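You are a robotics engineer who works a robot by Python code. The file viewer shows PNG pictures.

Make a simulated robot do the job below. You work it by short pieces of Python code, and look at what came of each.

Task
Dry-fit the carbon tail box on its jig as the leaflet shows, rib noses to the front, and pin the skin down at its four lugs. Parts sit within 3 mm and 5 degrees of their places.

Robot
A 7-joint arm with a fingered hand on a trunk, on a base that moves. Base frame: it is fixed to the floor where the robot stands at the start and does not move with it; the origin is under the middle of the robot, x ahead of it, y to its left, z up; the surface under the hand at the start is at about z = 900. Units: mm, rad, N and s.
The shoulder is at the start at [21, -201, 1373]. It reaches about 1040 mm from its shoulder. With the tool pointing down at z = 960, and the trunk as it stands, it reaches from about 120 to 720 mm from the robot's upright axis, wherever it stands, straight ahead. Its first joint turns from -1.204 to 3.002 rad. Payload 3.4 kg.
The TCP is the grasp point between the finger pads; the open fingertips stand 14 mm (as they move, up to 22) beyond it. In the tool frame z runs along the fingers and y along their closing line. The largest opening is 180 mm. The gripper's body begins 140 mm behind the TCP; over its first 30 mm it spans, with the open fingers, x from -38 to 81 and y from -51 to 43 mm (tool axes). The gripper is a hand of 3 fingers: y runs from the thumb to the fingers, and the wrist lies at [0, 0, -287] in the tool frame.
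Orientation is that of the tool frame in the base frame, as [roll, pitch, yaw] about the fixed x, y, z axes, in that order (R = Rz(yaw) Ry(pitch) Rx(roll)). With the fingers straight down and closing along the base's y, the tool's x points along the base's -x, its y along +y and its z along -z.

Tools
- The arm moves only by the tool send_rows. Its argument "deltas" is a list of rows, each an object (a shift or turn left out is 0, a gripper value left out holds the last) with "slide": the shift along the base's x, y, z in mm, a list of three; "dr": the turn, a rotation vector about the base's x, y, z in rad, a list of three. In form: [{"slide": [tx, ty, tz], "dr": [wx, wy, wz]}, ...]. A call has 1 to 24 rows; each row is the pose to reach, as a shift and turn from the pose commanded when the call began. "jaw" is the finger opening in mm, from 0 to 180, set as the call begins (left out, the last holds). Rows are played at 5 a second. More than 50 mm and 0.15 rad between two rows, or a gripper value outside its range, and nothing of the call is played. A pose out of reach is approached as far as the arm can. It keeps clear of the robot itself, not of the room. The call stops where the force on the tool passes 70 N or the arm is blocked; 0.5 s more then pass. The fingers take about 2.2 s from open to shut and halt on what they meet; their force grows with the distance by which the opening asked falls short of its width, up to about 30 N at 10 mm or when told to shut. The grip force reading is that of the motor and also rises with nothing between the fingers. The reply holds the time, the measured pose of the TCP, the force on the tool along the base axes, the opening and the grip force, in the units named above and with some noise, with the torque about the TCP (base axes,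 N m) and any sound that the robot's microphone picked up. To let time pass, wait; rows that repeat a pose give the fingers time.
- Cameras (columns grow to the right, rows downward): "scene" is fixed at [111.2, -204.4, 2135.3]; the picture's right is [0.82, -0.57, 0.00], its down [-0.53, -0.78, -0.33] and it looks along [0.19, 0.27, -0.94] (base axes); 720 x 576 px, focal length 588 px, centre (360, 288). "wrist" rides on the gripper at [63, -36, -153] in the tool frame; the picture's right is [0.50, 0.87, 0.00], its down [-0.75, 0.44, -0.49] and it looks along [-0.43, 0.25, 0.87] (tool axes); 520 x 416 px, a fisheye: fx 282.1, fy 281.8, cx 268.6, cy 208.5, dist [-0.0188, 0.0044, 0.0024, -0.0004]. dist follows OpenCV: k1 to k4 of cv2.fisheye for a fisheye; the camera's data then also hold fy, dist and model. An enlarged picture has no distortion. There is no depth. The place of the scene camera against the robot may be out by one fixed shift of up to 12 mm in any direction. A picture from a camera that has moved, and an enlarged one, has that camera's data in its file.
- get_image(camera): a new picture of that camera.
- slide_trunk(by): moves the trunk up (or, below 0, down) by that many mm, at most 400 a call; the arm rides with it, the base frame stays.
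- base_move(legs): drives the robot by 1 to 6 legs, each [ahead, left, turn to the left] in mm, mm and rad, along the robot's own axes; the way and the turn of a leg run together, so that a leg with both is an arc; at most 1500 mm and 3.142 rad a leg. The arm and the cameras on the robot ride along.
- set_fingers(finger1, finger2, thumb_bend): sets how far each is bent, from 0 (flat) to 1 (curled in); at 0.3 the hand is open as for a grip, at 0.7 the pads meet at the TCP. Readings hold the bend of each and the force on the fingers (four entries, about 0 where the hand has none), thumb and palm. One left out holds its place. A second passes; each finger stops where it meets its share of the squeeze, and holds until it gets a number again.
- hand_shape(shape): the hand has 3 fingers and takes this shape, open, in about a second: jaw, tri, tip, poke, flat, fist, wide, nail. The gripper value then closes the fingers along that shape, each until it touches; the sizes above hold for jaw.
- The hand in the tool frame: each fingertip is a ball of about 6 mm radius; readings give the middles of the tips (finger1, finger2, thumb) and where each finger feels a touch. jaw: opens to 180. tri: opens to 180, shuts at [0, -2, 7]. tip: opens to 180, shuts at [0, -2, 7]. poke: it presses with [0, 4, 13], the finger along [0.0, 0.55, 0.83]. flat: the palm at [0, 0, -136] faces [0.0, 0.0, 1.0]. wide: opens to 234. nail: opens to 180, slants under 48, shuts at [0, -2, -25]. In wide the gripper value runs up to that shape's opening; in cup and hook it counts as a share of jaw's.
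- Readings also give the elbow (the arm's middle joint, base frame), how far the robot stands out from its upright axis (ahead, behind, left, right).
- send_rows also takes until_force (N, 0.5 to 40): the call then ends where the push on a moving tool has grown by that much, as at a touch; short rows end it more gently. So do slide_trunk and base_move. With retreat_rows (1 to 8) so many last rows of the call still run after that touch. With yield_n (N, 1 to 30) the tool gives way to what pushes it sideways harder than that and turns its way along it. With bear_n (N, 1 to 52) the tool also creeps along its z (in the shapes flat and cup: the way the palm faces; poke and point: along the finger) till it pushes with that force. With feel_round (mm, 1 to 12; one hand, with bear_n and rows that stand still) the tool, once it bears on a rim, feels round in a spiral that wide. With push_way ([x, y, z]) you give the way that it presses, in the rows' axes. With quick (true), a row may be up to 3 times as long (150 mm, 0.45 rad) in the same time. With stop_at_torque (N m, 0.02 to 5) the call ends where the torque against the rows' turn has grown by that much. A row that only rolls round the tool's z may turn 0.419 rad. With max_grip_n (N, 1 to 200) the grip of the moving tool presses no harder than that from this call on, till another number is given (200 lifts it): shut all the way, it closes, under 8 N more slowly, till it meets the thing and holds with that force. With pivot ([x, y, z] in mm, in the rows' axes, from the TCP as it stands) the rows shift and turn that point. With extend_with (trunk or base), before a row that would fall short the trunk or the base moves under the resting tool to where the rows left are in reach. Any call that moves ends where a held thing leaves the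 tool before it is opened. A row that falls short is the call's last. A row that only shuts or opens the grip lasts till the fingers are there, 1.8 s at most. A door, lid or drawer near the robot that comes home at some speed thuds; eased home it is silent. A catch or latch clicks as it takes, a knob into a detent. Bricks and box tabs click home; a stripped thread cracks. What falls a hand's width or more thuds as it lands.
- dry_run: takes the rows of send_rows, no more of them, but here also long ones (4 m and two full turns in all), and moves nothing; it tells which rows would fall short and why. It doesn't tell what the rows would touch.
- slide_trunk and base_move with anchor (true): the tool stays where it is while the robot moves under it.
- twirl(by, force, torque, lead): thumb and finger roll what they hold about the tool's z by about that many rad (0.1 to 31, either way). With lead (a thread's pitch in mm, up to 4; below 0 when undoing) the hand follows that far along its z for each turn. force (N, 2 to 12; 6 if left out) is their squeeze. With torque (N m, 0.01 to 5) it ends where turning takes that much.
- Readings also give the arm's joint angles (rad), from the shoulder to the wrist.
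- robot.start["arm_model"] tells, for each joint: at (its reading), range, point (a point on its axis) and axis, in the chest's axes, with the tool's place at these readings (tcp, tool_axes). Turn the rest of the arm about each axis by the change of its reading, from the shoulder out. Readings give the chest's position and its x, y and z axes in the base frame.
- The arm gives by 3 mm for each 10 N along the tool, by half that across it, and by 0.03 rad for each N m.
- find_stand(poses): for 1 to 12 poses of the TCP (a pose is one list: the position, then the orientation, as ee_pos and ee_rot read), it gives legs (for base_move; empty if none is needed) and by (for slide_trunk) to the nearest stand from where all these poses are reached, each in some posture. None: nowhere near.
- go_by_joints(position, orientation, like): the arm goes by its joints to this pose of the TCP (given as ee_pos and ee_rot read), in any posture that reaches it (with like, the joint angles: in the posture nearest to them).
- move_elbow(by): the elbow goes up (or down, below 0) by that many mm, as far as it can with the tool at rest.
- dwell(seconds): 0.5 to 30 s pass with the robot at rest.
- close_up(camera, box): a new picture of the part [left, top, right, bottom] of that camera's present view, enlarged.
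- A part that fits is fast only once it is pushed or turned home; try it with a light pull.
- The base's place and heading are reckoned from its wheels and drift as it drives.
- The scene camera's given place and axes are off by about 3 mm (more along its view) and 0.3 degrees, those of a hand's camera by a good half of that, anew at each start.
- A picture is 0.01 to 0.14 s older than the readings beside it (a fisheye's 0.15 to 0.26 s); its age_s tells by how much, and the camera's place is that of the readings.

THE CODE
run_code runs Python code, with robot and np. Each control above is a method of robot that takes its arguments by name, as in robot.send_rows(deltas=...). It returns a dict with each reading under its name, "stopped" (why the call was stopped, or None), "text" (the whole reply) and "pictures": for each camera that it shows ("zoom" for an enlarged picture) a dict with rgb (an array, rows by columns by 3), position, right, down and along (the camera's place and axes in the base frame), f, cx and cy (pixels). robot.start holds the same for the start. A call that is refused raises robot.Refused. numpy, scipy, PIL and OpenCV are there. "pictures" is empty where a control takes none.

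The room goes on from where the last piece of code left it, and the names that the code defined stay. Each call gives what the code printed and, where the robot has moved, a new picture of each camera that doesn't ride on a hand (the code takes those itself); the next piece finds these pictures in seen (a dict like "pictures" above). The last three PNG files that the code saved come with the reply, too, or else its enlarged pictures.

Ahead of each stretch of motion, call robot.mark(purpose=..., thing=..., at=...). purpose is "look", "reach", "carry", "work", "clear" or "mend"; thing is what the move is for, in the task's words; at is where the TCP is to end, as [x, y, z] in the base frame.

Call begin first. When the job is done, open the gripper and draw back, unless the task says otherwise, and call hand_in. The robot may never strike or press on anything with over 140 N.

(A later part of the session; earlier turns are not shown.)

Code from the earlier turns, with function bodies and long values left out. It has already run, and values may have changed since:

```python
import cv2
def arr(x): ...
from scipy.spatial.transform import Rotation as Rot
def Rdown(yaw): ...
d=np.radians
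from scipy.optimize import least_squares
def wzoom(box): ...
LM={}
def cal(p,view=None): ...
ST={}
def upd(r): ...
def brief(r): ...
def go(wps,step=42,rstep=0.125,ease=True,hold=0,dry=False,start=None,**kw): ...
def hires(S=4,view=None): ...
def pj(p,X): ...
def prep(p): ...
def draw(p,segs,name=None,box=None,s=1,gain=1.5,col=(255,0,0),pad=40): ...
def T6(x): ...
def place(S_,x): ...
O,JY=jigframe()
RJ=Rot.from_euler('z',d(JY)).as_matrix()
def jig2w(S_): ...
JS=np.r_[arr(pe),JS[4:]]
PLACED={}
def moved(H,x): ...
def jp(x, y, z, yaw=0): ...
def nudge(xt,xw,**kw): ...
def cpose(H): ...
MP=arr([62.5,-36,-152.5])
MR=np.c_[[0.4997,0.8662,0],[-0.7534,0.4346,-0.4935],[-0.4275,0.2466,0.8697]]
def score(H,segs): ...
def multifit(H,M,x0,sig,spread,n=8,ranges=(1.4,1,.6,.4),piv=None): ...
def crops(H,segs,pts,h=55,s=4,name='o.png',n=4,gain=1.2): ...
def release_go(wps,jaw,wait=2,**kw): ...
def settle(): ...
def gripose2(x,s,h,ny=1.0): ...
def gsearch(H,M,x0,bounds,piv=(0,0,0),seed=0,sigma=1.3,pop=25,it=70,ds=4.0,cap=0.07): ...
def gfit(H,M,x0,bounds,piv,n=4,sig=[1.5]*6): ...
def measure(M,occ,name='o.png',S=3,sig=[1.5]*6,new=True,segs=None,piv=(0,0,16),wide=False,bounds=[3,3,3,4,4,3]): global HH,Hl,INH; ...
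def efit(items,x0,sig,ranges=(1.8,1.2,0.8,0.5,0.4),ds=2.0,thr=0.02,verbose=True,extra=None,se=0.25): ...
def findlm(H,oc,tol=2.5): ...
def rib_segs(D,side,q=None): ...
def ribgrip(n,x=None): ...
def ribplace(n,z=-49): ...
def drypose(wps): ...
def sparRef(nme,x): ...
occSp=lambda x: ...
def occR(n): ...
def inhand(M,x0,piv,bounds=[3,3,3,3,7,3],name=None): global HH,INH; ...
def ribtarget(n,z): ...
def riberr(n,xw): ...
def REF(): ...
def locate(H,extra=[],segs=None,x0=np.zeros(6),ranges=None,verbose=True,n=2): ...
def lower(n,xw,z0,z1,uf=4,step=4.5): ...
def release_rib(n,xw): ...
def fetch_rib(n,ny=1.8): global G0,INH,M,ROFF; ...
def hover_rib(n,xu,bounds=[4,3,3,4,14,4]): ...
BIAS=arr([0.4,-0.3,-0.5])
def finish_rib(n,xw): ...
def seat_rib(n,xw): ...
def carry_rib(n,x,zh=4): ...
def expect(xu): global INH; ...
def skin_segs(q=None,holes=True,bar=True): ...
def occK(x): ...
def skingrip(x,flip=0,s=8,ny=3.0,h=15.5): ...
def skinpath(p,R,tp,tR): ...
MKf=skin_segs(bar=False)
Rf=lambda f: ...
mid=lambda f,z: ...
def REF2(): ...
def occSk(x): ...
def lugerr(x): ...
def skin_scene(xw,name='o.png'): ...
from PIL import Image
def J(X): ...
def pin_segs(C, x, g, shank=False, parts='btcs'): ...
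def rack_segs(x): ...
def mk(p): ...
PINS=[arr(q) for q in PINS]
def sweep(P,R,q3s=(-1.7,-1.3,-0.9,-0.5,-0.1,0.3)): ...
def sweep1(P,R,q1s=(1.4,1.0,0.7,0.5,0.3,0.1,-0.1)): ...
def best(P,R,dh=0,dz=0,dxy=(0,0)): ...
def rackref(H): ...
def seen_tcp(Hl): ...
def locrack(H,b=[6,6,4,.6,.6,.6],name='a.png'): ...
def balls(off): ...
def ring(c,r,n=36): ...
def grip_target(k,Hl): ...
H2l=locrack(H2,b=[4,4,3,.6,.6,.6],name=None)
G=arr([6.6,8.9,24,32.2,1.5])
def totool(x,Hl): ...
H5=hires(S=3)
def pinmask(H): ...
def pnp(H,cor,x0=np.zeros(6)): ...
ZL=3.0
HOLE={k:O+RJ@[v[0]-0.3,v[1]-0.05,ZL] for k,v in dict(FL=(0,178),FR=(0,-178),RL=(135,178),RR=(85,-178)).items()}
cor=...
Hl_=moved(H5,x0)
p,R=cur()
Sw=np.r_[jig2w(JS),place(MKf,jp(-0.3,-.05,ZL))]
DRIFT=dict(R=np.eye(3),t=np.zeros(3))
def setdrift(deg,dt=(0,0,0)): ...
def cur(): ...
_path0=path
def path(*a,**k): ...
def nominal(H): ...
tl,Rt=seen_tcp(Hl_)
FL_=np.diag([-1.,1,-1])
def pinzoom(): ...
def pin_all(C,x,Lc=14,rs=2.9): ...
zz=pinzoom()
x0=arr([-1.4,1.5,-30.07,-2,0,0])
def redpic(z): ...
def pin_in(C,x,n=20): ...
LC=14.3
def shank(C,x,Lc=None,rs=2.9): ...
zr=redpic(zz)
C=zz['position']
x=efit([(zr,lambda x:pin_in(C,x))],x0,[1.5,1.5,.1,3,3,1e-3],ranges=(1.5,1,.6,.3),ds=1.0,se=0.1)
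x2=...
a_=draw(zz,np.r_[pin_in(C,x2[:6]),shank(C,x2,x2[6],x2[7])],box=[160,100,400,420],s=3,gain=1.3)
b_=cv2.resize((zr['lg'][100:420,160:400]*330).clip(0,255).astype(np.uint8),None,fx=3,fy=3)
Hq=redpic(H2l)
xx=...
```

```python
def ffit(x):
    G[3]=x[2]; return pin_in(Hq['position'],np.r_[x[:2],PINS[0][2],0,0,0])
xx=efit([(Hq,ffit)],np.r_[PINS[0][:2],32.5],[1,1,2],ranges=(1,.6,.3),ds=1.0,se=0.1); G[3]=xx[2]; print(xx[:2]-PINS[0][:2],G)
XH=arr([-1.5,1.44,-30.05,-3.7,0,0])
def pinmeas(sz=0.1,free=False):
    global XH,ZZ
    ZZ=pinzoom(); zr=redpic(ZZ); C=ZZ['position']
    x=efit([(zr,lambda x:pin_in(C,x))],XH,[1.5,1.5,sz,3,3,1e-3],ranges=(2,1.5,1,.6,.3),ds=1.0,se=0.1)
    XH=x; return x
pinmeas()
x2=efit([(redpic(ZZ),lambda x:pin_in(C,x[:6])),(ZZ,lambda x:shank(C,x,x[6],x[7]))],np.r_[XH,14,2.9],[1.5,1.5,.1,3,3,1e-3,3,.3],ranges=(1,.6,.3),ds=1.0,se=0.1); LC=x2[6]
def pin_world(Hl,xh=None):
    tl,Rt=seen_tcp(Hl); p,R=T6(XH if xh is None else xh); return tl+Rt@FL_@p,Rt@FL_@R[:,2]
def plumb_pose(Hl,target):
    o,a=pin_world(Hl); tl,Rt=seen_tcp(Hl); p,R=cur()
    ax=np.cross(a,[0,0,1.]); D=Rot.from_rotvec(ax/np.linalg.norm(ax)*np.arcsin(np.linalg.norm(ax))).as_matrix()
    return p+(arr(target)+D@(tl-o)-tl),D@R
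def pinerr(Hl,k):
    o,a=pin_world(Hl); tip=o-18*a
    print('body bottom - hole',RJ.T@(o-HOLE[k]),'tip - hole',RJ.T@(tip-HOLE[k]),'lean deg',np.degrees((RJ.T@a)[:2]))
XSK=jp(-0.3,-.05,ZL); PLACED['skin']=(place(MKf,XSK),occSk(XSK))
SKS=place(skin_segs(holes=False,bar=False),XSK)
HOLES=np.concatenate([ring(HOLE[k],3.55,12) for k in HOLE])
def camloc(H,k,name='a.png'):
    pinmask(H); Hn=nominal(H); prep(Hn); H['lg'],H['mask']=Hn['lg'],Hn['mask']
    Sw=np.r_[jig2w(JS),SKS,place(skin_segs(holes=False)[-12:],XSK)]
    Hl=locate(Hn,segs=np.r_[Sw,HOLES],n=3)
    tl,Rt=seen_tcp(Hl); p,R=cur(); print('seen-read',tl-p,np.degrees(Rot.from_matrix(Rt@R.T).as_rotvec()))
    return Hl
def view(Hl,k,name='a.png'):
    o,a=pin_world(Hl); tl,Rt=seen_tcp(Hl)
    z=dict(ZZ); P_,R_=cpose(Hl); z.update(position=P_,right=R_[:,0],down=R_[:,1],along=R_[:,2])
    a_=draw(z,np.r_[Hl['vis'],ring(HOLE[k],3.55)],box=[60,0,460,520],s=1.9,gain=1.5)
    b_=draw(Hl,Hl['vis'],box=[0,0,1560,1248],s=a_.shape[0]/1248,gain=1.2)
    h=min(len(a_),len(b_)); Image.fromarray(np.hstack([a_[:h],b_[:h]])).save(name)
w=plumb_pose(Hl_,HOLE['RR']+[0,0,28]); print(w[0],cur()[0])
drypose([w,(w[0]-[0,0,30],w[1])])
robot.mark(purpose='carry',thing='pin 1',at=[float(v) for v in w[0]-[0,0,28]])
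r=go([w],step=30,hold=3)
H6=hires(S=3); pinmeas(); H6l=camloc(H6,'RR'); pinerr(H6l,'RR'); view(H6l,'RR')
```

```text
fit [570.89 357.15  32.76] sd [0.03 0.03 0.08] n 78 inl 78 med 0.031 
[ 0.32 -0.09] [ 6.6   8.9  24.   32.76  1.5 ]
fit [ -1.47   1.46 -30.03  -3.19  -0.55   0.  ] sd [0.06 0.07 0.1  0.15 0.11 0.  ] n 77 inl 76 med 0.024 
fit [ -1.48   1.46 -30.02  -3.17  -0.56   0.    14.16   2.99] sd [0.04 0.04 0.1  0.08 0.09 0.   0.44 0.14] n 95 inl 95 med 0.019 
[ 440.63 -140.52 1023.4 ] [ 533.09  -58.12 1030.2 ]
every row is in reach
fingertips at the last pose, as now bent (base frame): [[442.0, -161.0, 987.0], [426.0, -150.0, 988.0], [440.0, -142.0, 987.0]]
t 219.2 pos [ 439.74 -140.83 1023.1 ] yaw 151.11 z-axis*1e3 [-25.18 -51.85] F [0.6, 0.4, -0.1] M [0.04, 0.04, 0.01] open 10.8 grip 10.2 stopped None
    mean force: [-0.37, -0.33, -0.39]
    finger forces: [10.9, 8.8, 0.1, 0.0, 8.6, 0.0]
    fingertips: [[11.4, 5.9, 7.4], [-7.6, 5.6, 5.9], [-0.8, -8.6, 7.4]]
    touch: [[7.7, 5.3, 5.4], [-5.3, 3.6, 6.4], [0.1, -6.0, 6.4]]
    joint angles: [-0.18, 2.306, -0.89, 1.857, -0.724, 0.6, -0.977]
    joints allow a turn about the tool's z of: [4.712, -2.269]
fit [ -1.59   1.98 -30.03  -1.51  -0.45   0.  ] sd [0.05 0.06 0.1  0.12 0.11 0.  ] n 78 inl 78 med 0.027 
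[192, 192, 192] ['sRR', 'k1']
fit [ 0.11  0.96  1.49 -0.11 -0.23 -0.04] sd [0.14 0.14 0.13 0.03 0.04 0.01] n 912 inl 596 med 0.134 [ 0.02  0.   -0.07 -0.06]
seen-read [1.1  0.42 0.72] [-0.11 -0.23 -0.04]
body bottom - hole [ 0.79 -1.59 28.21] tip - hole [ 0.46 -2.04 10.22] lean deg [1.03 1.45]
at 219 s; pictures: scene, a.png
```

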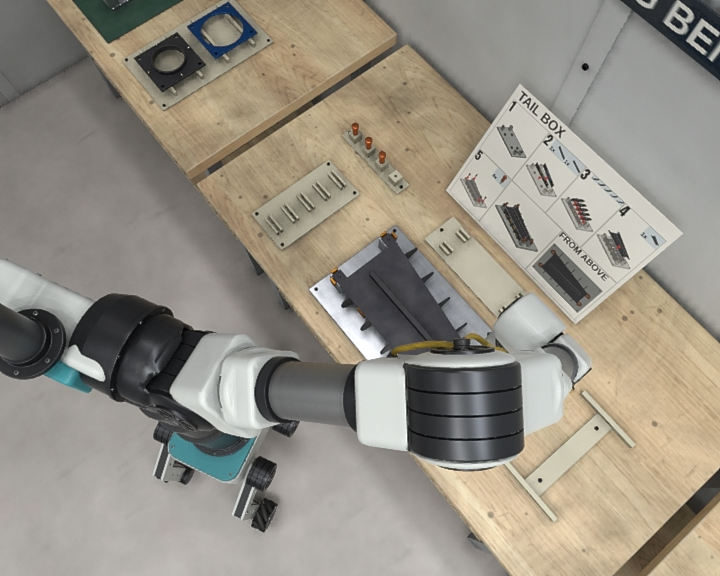

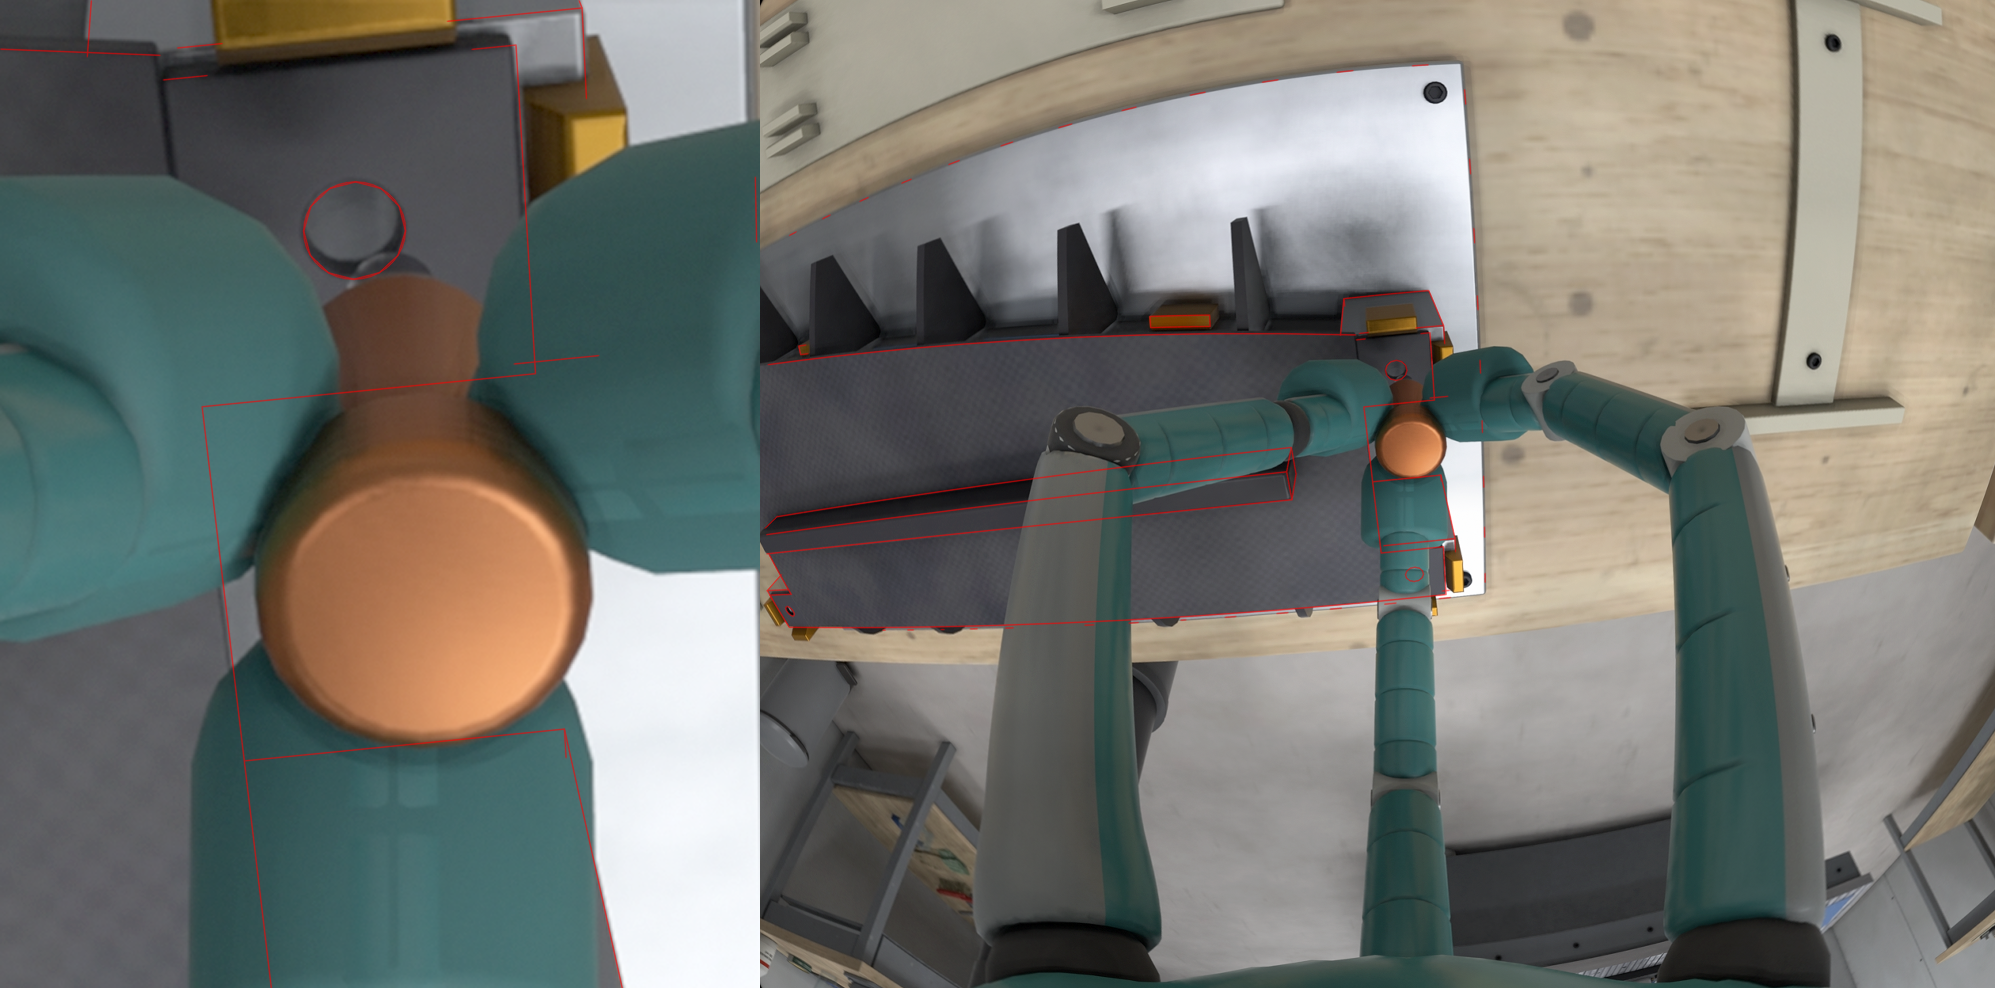

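```python
w=plumb_pose(H6l,HOLE['RR']+[0,0,21]); print(w[0]-cur()[0])
r=go([w],step=3,rstep=.02,hold=3)
H7=hires(S=3); pinmeas(); H7l=camloc(H7,'RR'); pinerr(H7l,'RR'); view(H7l,'RR')
```

```text
[-1.4   0.69 -7.11]
t 220.7 pos [ 439.03 -139.94 1016.3 ] yaw 151.07 z-axis*1e3 [-14.22 -23.66] F [0.3, -0.1, -0.2] M [0.01, 0.01, 0.01] open 10.8 grip 10.5 stopped None
    mean force: [-0.05, 0.07, -0.63]
    finger forces: [10.9, 8.7, 0.0, 0.0, 8.6, 0.0]
    fingertips: [[11.4, 5.9, 7.4], [-7.6, 5.6, 5.9], [-0.8, -8.6, 7.4]]
    touch: [[7.7, 5.8, 6.2], [-4.6, 4.0, 5.5], [-0.2, -6.5, 5.8]]
    joint angles: [-0.152, 2.281, -0.916, 1.862, -0.73, 0.576, -0.991]
    joints allow a turn about the tool's z of: [4.887, -2.269]
fit [ -1.58   1.97 -30.01  -1.54  -0.49   0.  ] sd [0.05 0.06 0.1  0.12 0.11 0.  ] n 78 inl 78 med 0.023 
[204, 204, 203] ['sRR', 'k1']
fit [-1.58  1.62  1.24 -0.25 -0.32 -0.  ] sd [0.14 0.14 0.12 0.03 0.04 0.01] n 963 inl 658 med 0.133 [ 0.03 -0.01 -0.07 -0.06]
seen-read [-0.34  0.67  0.36] [-0.25 -0.32 -0.  ]
body bottom - hole [-0.8   0.51 20.97] tip - hole [-0.86  0.51  2.97] lean deg [0.19 0.  ]
at 221 s; pictures: scene, a.png
```

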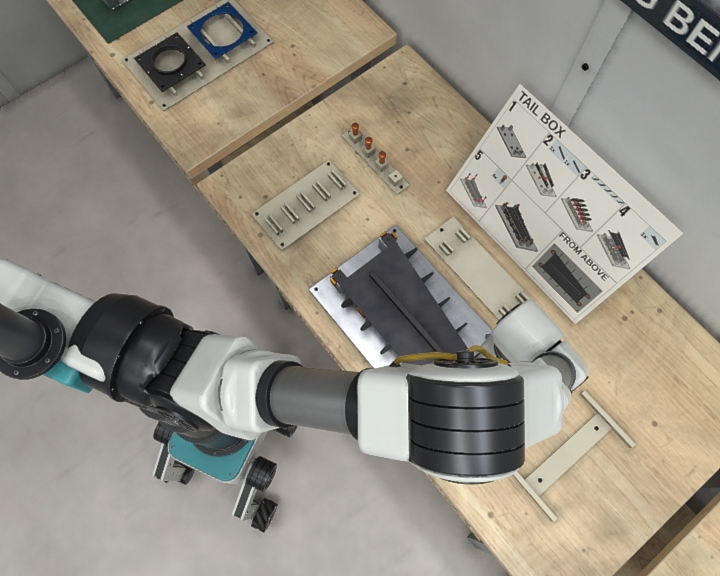

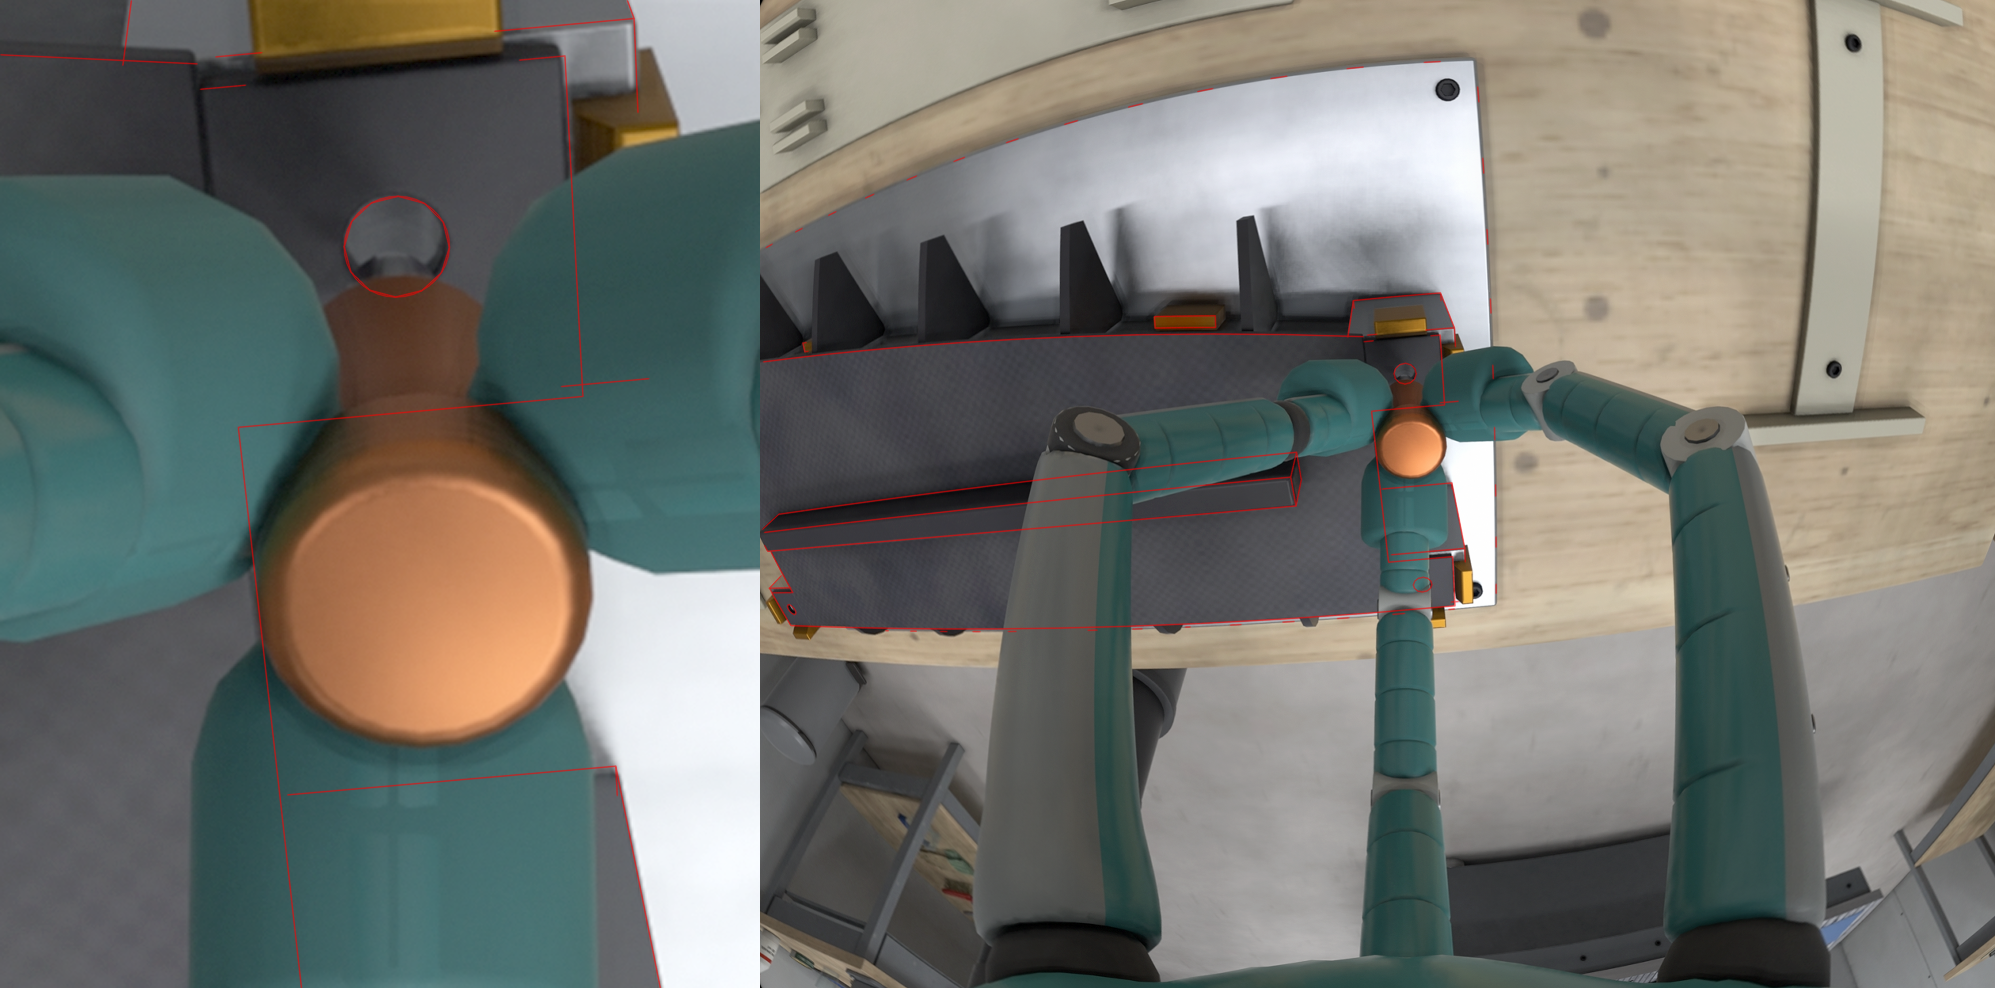

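```python
def insert(Hl,k,h0,uf=6,end=-1.0,step=2.5):
    dx=RJ@[0.15,0,0]
    w1=plumb_pose(Hl,HOLE[k]+dx+[0,0,h0]); w2=plumb_pose(Hl,HOLE[k]+dx+[0,0,end])
    print(w1[0]-cur()[0],w2[0]-cur()[0])
    return go([w1,w2],step=step,rstep=.01,until_force=uf)
robot.mark(purpose='work',thing='pin 1',at=[float(v) for v in plumb_pose(H7l,HOLE['RR'])[0]])
r=insert(H7l,'RR',18.5)
H8=hires(S=3); pinmeas(); H8l=camloc(H8,'RR'); pinerr(H8l,'RR'); view(H8l,'RR')
```

```text
[ 0.9  -0.43 -2.47] [  0.9   -0.43 -21.97]
t 223.6 pos [ 439.32 -139.43  999.4 ] yaw 151.17 z-axis*1e3 [ -3.4  -22.77] F [-0.8, 0.3, 1.2] M [0.03, 0.05, 0.02] open 11.5 grip 15.1 stopped stopped in row 11: the force on the tool changed by as much as was asked; the commanded pose now lies on the row's line, as far along as the tool got
    finger forces: [15.2, 13.1, 0.0, 0.1, 13.9, 0.1]
    fingertips: [[9.3, 7.6, 5.7], [-8.9, 5.2, 5.5], [-0.4, -8.8, 5.7]]
    touch: [[6.6, 4.6, 6.8], [-5.4, 4.7, 6.1], [0.8, -4.5, 5.8]]
    joint angles: [-0.18, 2.248, -0.909, 1.852, -0.749, 0.539, -0.979]
    joints allow a turn about the tool's z of: [5.061, -2.269]
    stopped in row 11: the force on the tool changed by as much as was asked; the commanded pose now lies on the row's line, as far along as the tool got
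fit [ -1.15   2.41 -29.99  -1.75  -0.47   0.  ] sd [0.06 0.09 0.1  0.18 0.13 0.  ] n 77 inl 77 med 0.031 
[186, 185, 186] ['sRR', 'k1']
fit [-0.85  0.    0.84 -0.12 -0.33 -0.14] sd [0.14 0.13 0.12 0.03 0.04 0.02] n 875 inl 613 med 0.116 [ 0.02  0.03 -0.04 -0.03]
seen-read [ 0.42 -0.44 -0.05] [-0.12 -0.33 -0.14]
body bottom - hole [-0.07 -0.25  3.67] tip - hole [  0.12  -0.17 -14.33] lean deg [-0.6  -0.27]
at 224 s; pictures: scene, a.png
```

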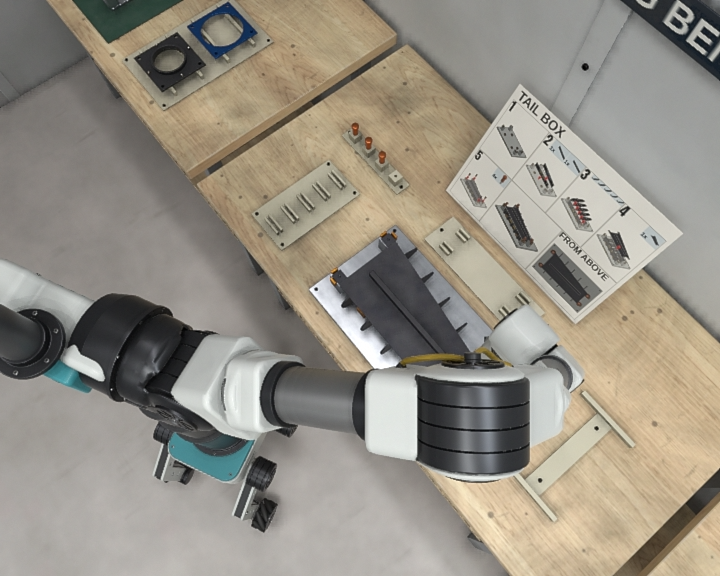

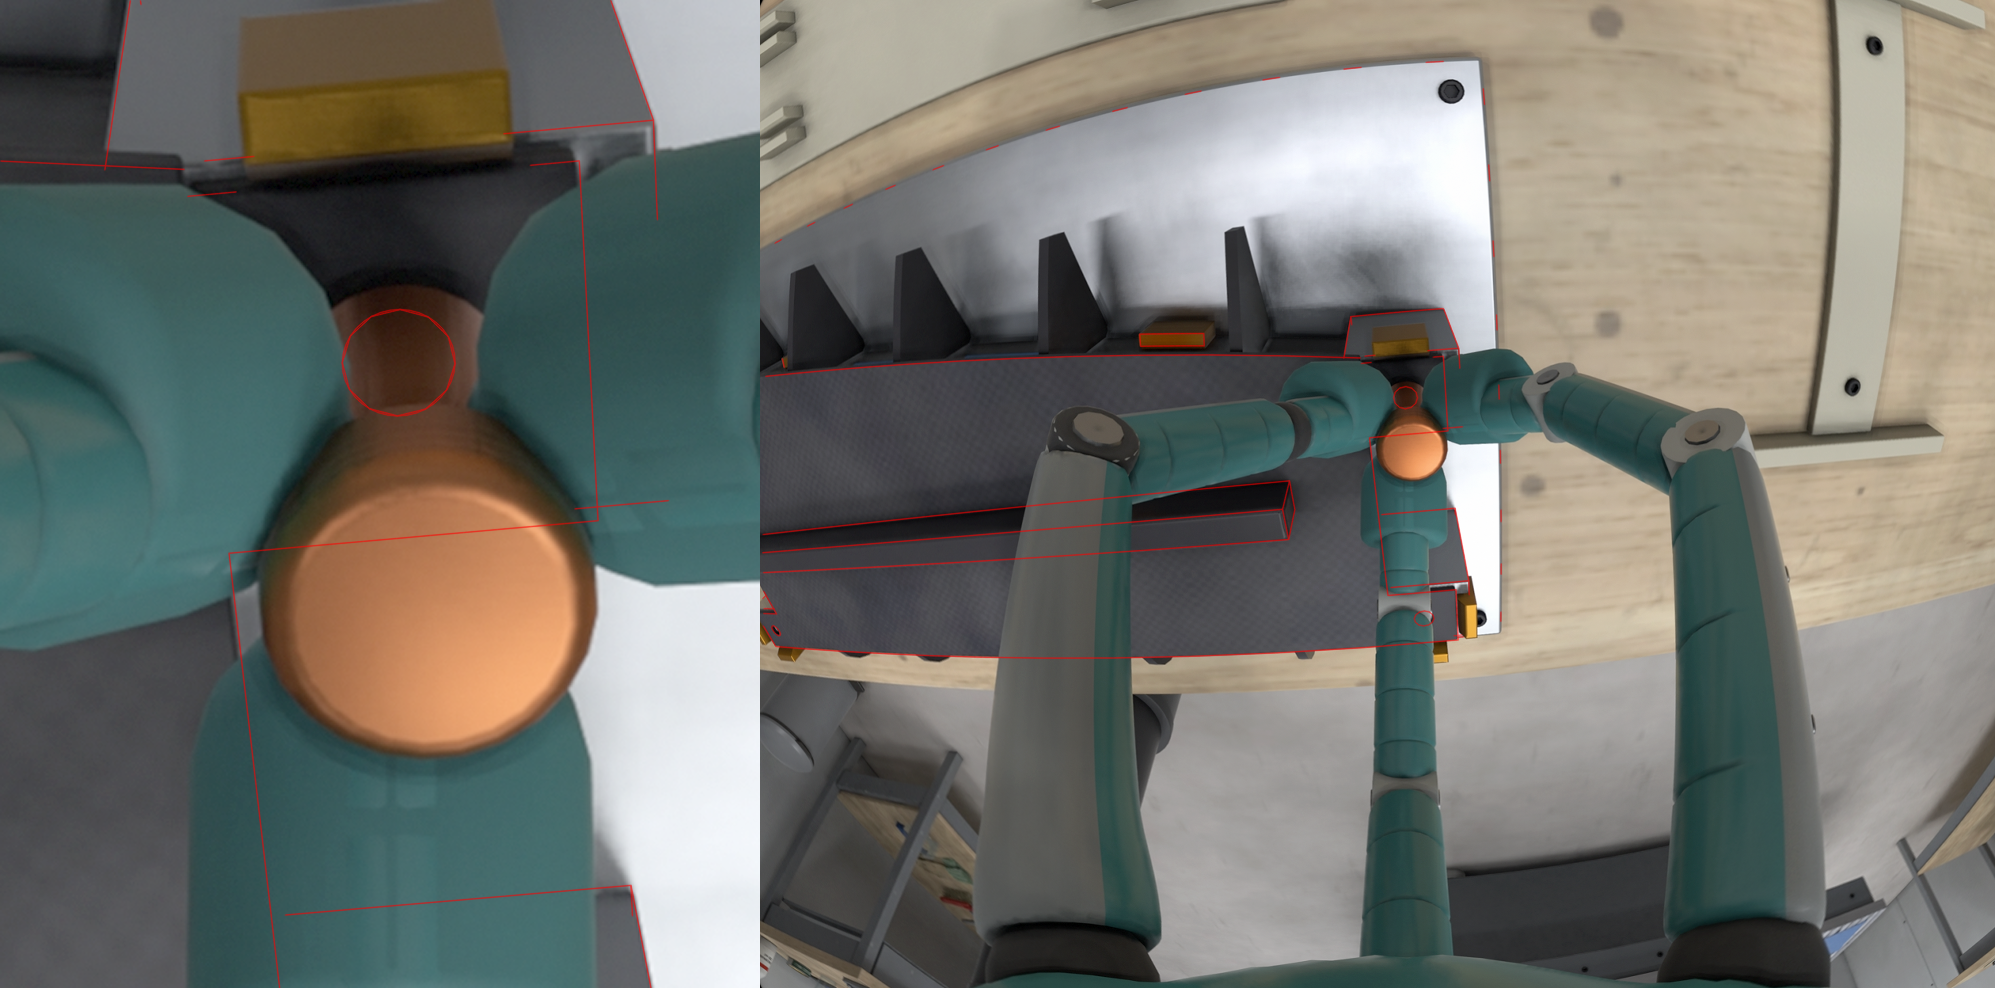

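```python
rows=[dict(slide=[0,0,-z]) for z in np.arange(1.3,9.2,1.3)]
r=upd(robot.send_rows(deltas=rows,until_force=18)); brief(r)
H9=hires(S=3); pinmeas(); H9l=camloc(H9,'RR'); pinerr(H9l,'RR'); view(H9l,'RR')
```

```text
t 225.6 pos [ 439.64 -140.73  993.4 ] yaw 150.99 z-axis*1e3 [  1.87 -23.44] F [-0.1, 0.8, 8.0] M [-0.01, 0.01, 0.01] open 12.5 grip 14.9 stopped None
    finger forces: [16.4, 14.1, 0.1, 0.0, 14.4, 0.0]
    fingertips: [[10.4, 6.5, 5.8], [-8.9, 5.2, 5.5], [-0.4, -8.8, 5.7]]
    touch: [[7.0, 5.5, 5.3], [-4.3, 3.8, 6.2], [0.2, -6.3, 5.9]]
    joint angles: [-0.194, 2.236, -0.904, 1.847, -0.756, 0.527, -0.974]
    joints allow a turn about the tool's z of: [5.236, -2.269]
    heard: snap
fit [ -0.85   2.41 -29.96  -1.42  -0.5    0.  ] sd [0.07 0.09 0.1  0.19 0.14 0.  ] n 77 inl 76 med 0.044 
[179, 177, 179] ['sRR', 'k1']
fit [-0.87  1.24  1.23 -0.11 -0.19 -0.  ] sd [0.14 0.14 0.12 0.03 0.04 0.02] n 833 inl 615 med 0.108 [ 0.03  0.02 -0.04 -0.05]
seen-read [0.03 0.65 0.51] [-0.11 -0.19 -0.  ]
body bottom - hole [-0.34 -0.3  -1.74] tip - hole [ -0.16  -0.31 -19.74] lean deg [-0.55  0.03]
at 226 s; pictures: scene, a.png
```

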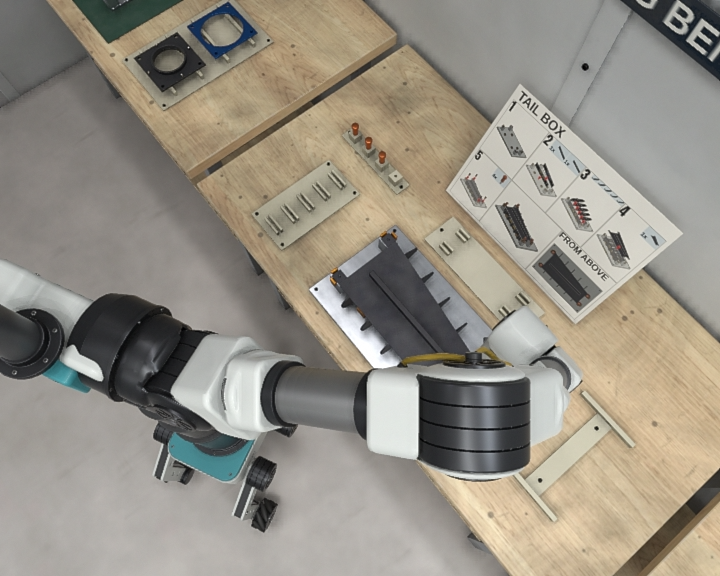

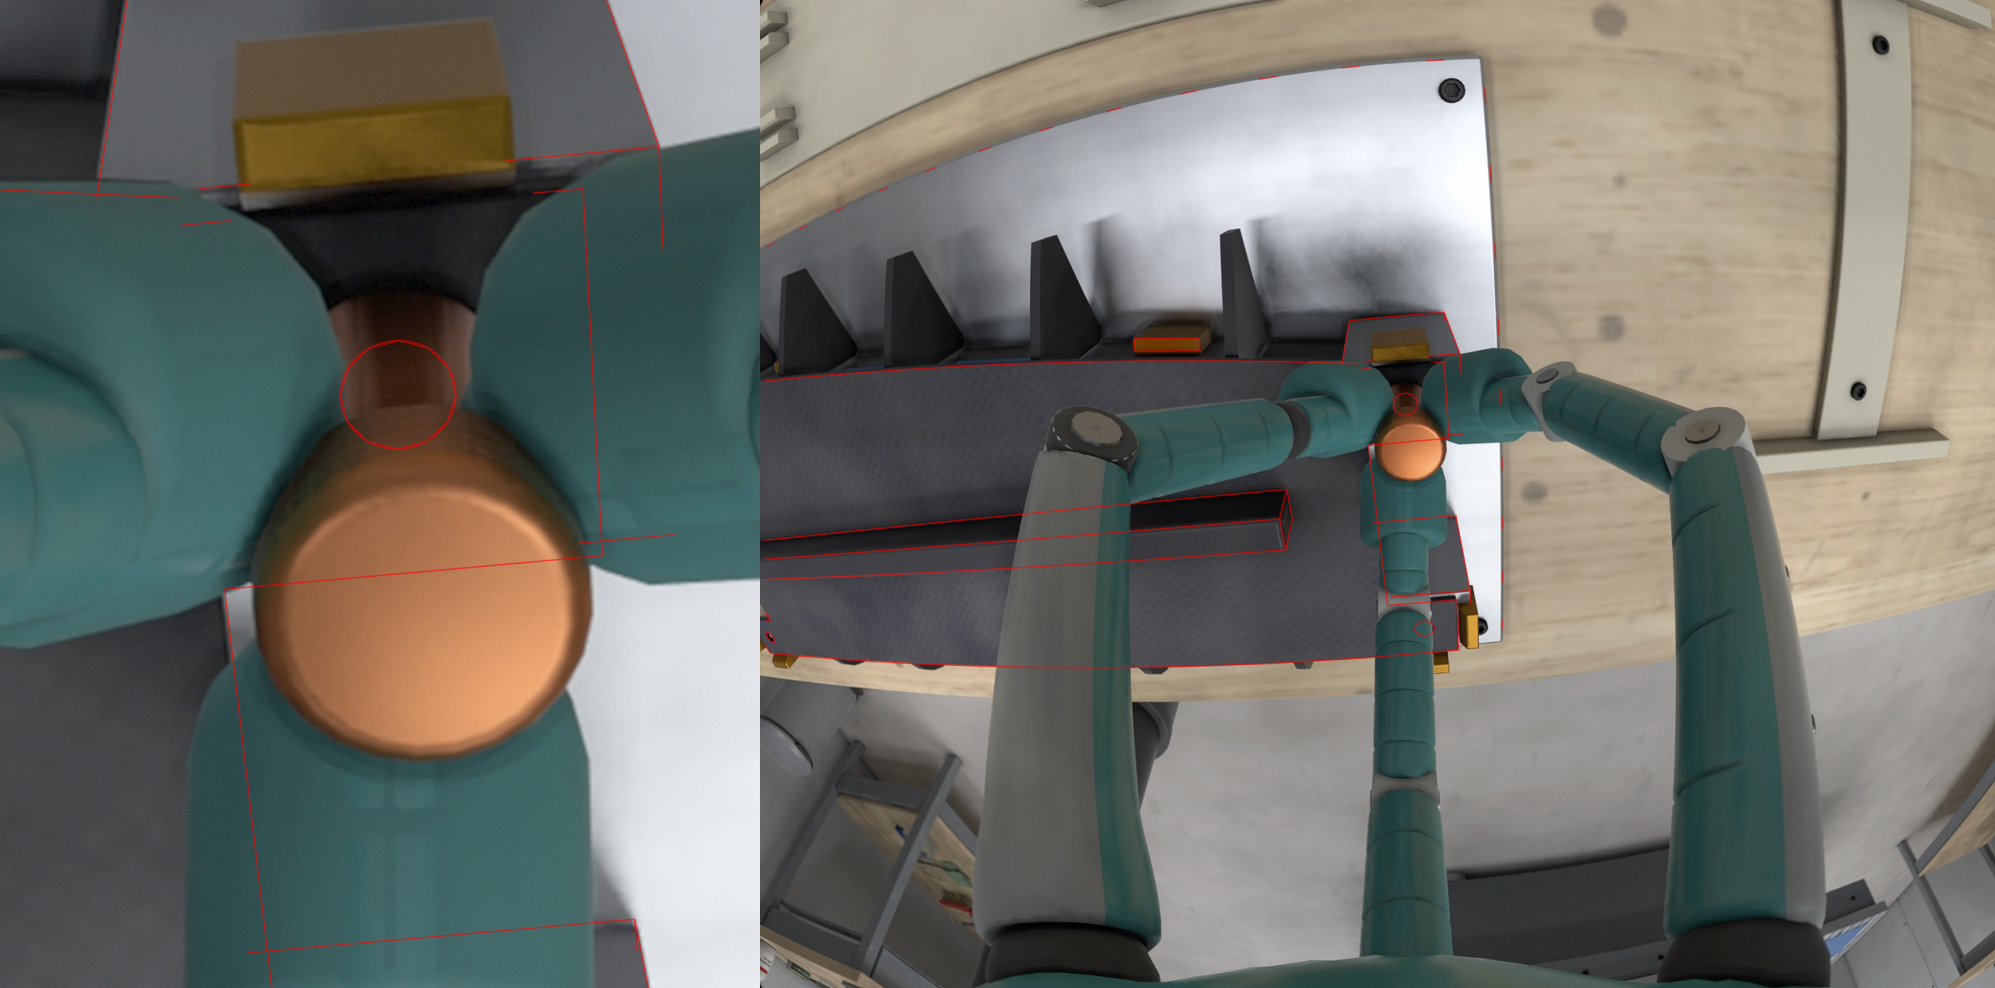

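```python
rows=[dict(slide=[0,0,z]) for z in (2,3.8,5,5,5)]
r=upd(robot.send_rows(deltas=rows)); brief(r)
pinmeas(); Image.fromarray(ZZ['rgb']).save('a.png')
```

```text
t 226.8 pos [ 439.13 -140.44  993.1 ] yaw 151.05 z-axis*1e3 [ -2.48 -21.02] F [-0.6, -0.6, -0.7] M [-0.05, 0.02, 0.02] open 11.7 grip 10.1 stopped None
    mean force: [0.52, 0.54, -0.4]
    finger forces: [12.2, 8.5, 0.1, 0.0, 8.8, 0.1]
    fingertips: [[10.4, 6.5, 5.8], [-8.7, 5.0, 7.7], [0.4, -10.0, 5.7]]
    touch: [[7.0, 5.1, 5.8], [-5.4, 4.4, 5.5], [-0.2, -6.0, 6.1]]
    joint angles: [-0.187, 2.241, -0.908, 1.852, -0.756, 0.529, -0.972]
    joints allow a turn about the tool's z of: [5.236, -2.269]
fit [ -1.24   1.71 -29.94  -1.63  -0.35   0.  ] sd [0.07 0.09 0.1  0.17 0.13 0.  ] n 78 inl 76 med 0.027
at 227 s; pictures: scene, a.png
```

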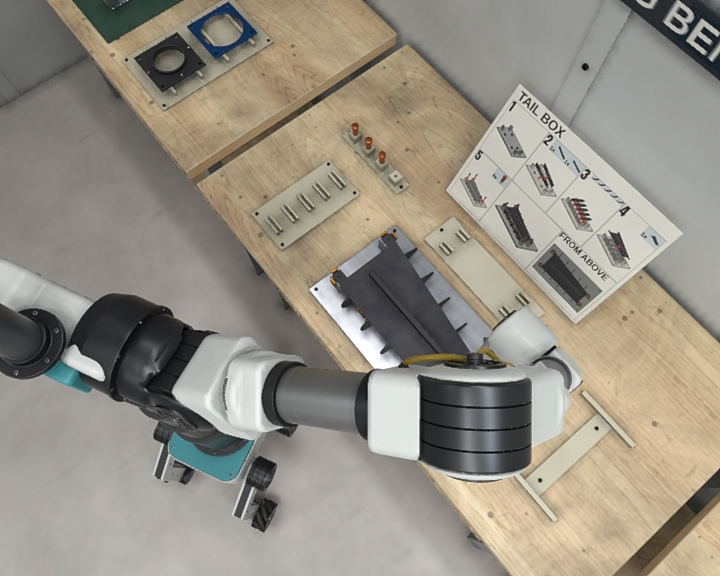

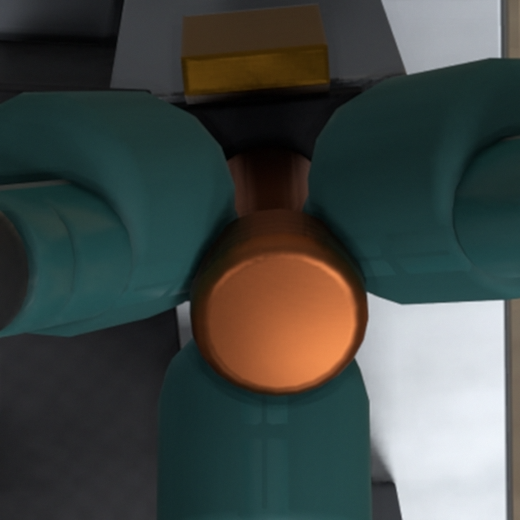

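```python
rows=[dict(slide=[0,0,z]) for z in (1,2,3,3.5,3.5,3.5)]
r=upd(robot.send_rows(deltas=rows,until_force=4)); brief(r)
Ha=hires(S=3); pinmeas(); Hal=camloc(Ha,'RR'); pinerr(Hal,'RR'); view(Hal,'RR')
```

```text
t 228.0 pos [ 438.93 -140.24  993.2 ] yaw 151.05 z-axis*1e3 [ -2.48 -21.02] F [1.3, 1.7, -2.1] M [0.01, 0.02, -0.04] open 11.7 grip 15.2 stopped stopped in row 3: the force on the tool changed by as much as was asked; the commanded pose now lies on the row's line, as far along as the tool got
    finger forces: [15.1, 12.1, 0.1, 0.1, 12.8, 0.1]
    fingertips: [[10.4, 6.5, 5.8], [-7.5, 4.4, 6.4], [-0.3, -8.3, 6.1]]
    touch: [[8.7, 5.3, 5.7], [-4.9, 4.4, 5.5], [-0.1, -5.3, 5.7]]
    joint angles: [-0.185, 2.243, -0.909, 1.855, -0.757, 0.527, -0.97]
    joints allow a turn about the tool's z of: [5.236, -2.269]
    stopped in row 3: the force on the tool changed by as much as was asked; the commanded pose now lies on the row's line, as far along as the tool got
fit [ -1.4    1.7  -29.92  -1.99  -0.17   0.  ] sd [0.08 0.08 0.1  0.17 0.15 0.  ] n 77 inl 76 med 0.028 
[178, 179, 178] ['sRR', 'k1']
fit [-1.24  0.88  2.09 -0.16 -0.32 -0.03] sd [0.14 0.13 0.12 0.03 0.04 0.02] n 840 inl 604 med 0.118 [ 0.03  0.02 -0.03 -0.06]
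seen-read [0.01 0.22 1.22] [-0.16 -0.32 -0.03]
body bottom - hole [-0.25  0.16 -1.21] tip - hole [  0.08   0.27 -19.2 ] lean deg [-1.03 -0.36]
at 228 s; pictures: scene, a.png
```

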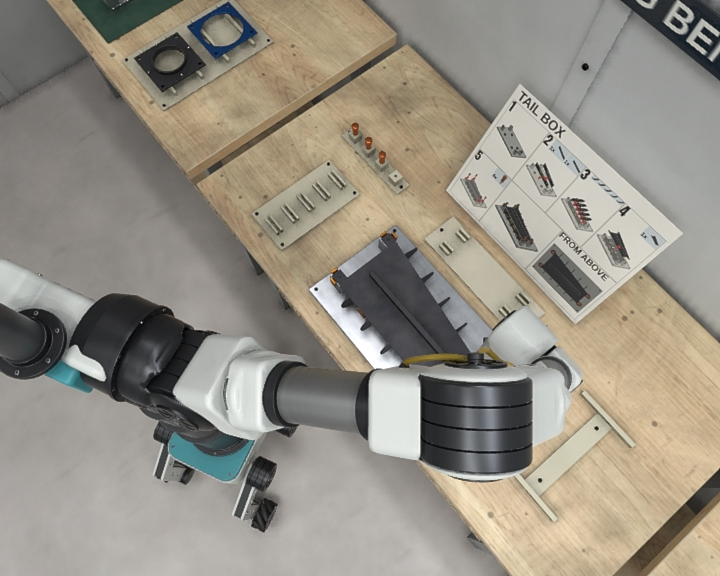

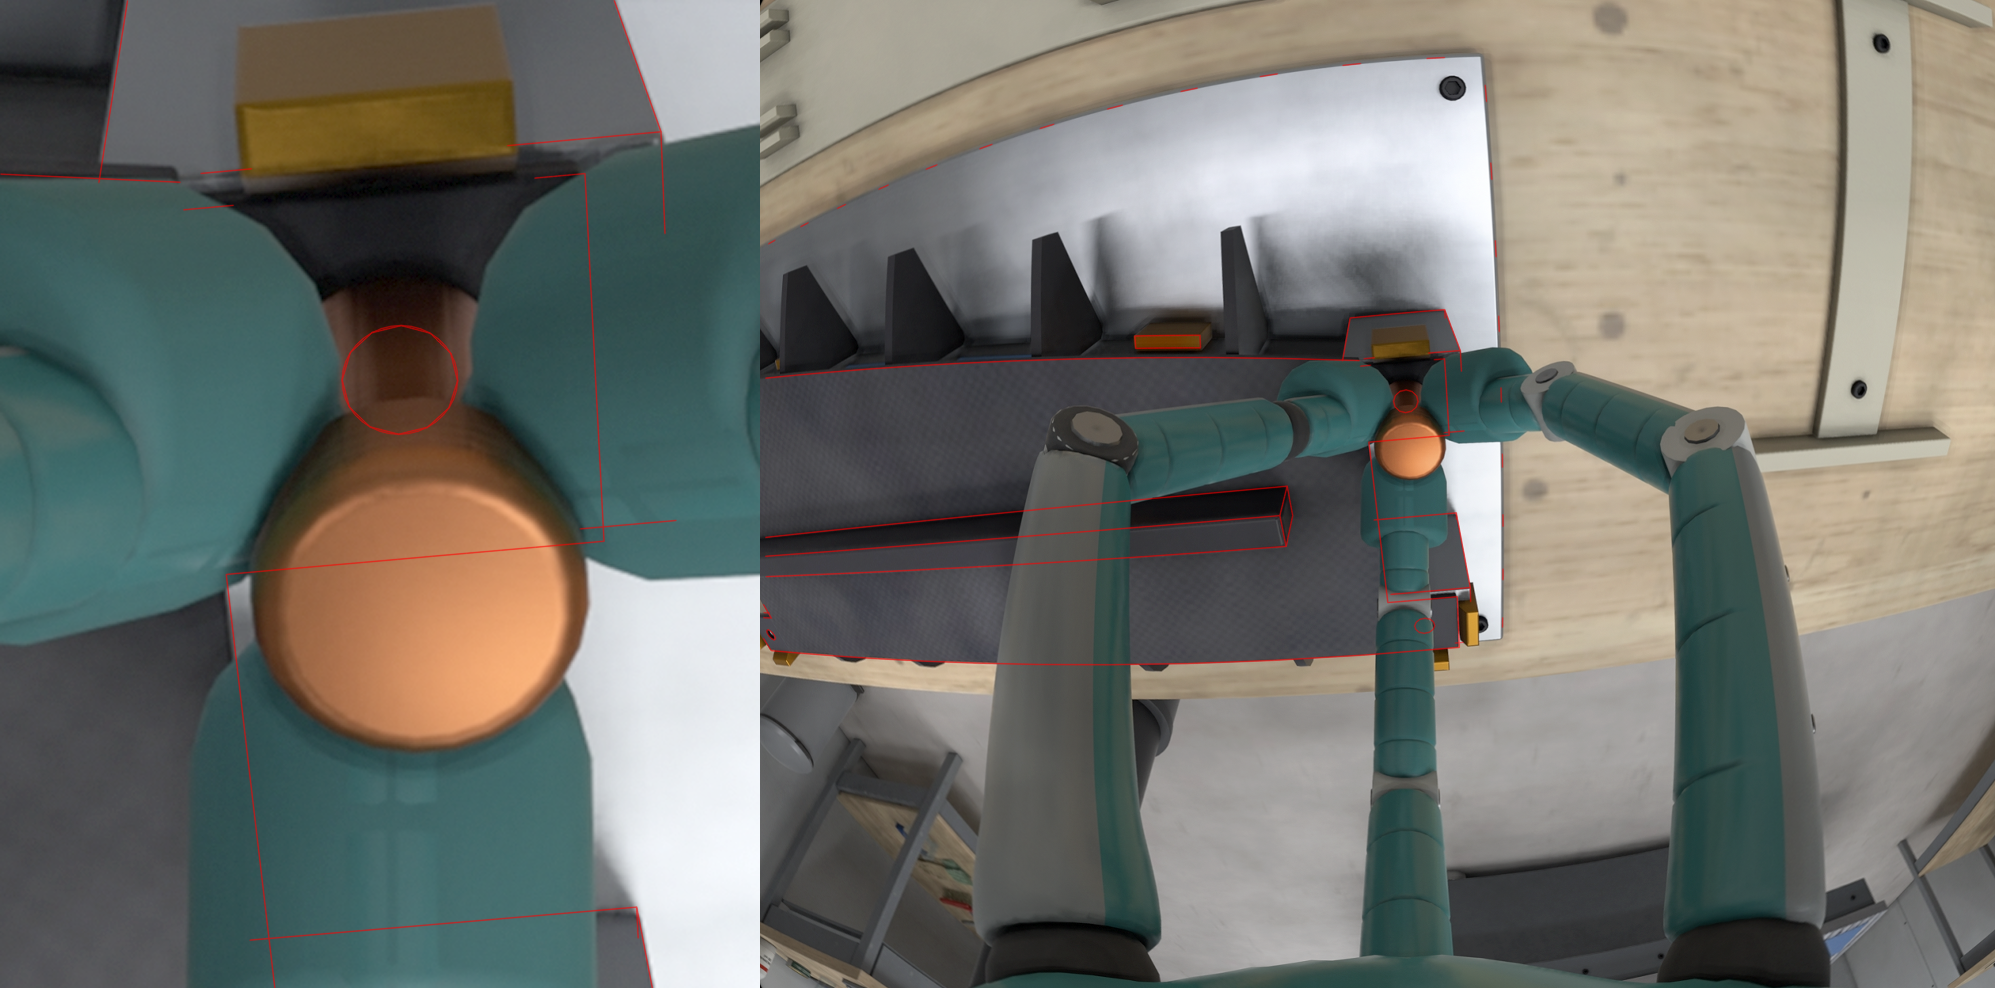

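```python
def pin_occ(c): return [(arr(c)+[0,0,16.5],RJ,arr([7.5,7.5,16.5]))]
PLACED['pinRR']=(np.zeros((0,2,3)),pin_occ(HOLE['RR']))
INRACK={1,2,3}; RP=Rdown(d(151)); GC=arr([1.0,1.2,30.5])
def grip_target(k,Hl):
    tl,Rt=seen_tcp(Hl); p,R=cur(); return p+(PINS[k]-RP@GC-tl)
def fetch(k,via=()):
    p0,R0=cur(); up=(p0+[0,0,30],R0)
    hv=PINS[k]-RP@GC+[0.5,-1,33]
    mid=hv+(up[0]-hv)*[1,1,0]/np.linalg.norm((up[0]-hv)[:2])*45; mid[2]=1008
    wps=list(via)+[(mid,RP),(hv,RP)]
    drypose([up]+wps+[(hv-[0,0,34],RP)])
    robot.mark(purpose='clear',thing=f'pin {k}',at=[float(v) for v in up[0]])
    release_go([up],jaw=38,step=16)
    robot.mark(purpose='reach',thing=f'pin {k+1}',at=[float(v) for v in hv-[0,0,33]])
    go(wps,step=44,hold=3)
fetch(1)
Hb=hires(S=3); Hbl=locrack(Hb)
r=robot.close_up(camera='scene',box=[430,350,520,422]); Z=cal(r['pictures']['zoom'])
draw(Z,pin_segs(Z['position'],np.r_[HOLE['RR'],0,0,0],G),'b.png',box=[0,0,720,576],s=2,gain=1.3)
```

```text
every row is in reach
fingertips at the last pose, as now bent (base frame): [[567.0, 390.0, 948.0], [552.0, 400.0, 948.0], [565.0, 408.0, 948.0]]
t 230.7 pos [ 439.23 -140.23 1025.6 ] yaw 151.05 z-axis*1e3 [ -2.48 -21.02] F [0.0, -0.4, 0.3] M [0.0, 0.0, 0.0] open 37.9 grip 0.1 stopped None
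    finger forces: [0.1, 0.0, 0.0, 0.1, 0.1, 0.1]
    fingertips: [[21.6, 12.7, 7.5], [-21.0, 13.4, 7.6], [0.4, -25.6, 7.9]]
    joint angles: [-0.115, 2.29, -0.932, 1.869, -0.738, 0.585, -0.991]
    joints allow a turn about the tool's z of: [4.887, -2.269]
t 236.5 pos [565.4  407.28 987.7 ] yaw 151.12 z-axis*1e3 [-2.61 -2.66] F [-1.0, 0.0, 0.2] M [-0.02, 0.0, 0.0] open 37.9 grip 0.1 stopped None
    mean force: [-0.01, 0.19, -0.07]
    finger forces: [0.0, 0.0, 0.1, 0.0, 0.1, 0.1]
    fingertips: [[21.6, 12.7, 7.5], [-21.0, 13.4, 7.6], [0.4, -25.6, 7.9]]
    joint angles: [1.265, 0.513, -1.169, 0.972, -1.932, 1.618, -0.099]
    joints allow a turn about the tool's z of: [3.142, -2.793]
['sB1', 'sB2', 'k7', 'k8', 'k10']
fit [-0.71  3.96 -1.08 -0.47  0.16  0.06] sd [0.11 0.29 0.2  0.07 0.03 0.02] n 333 inl 149 med 0.272 [ 0.07  0.16 -0.   -0.15  0.32  0.34 -0.06 -0.03  0.42  0.62]
seen tcp [564.66 409.62 986.36] seen-read [-0.74  2.34 -1.34] [-0.47  0.16  0.06]
at 237 s; pictures: scene, a.png, b.png
```

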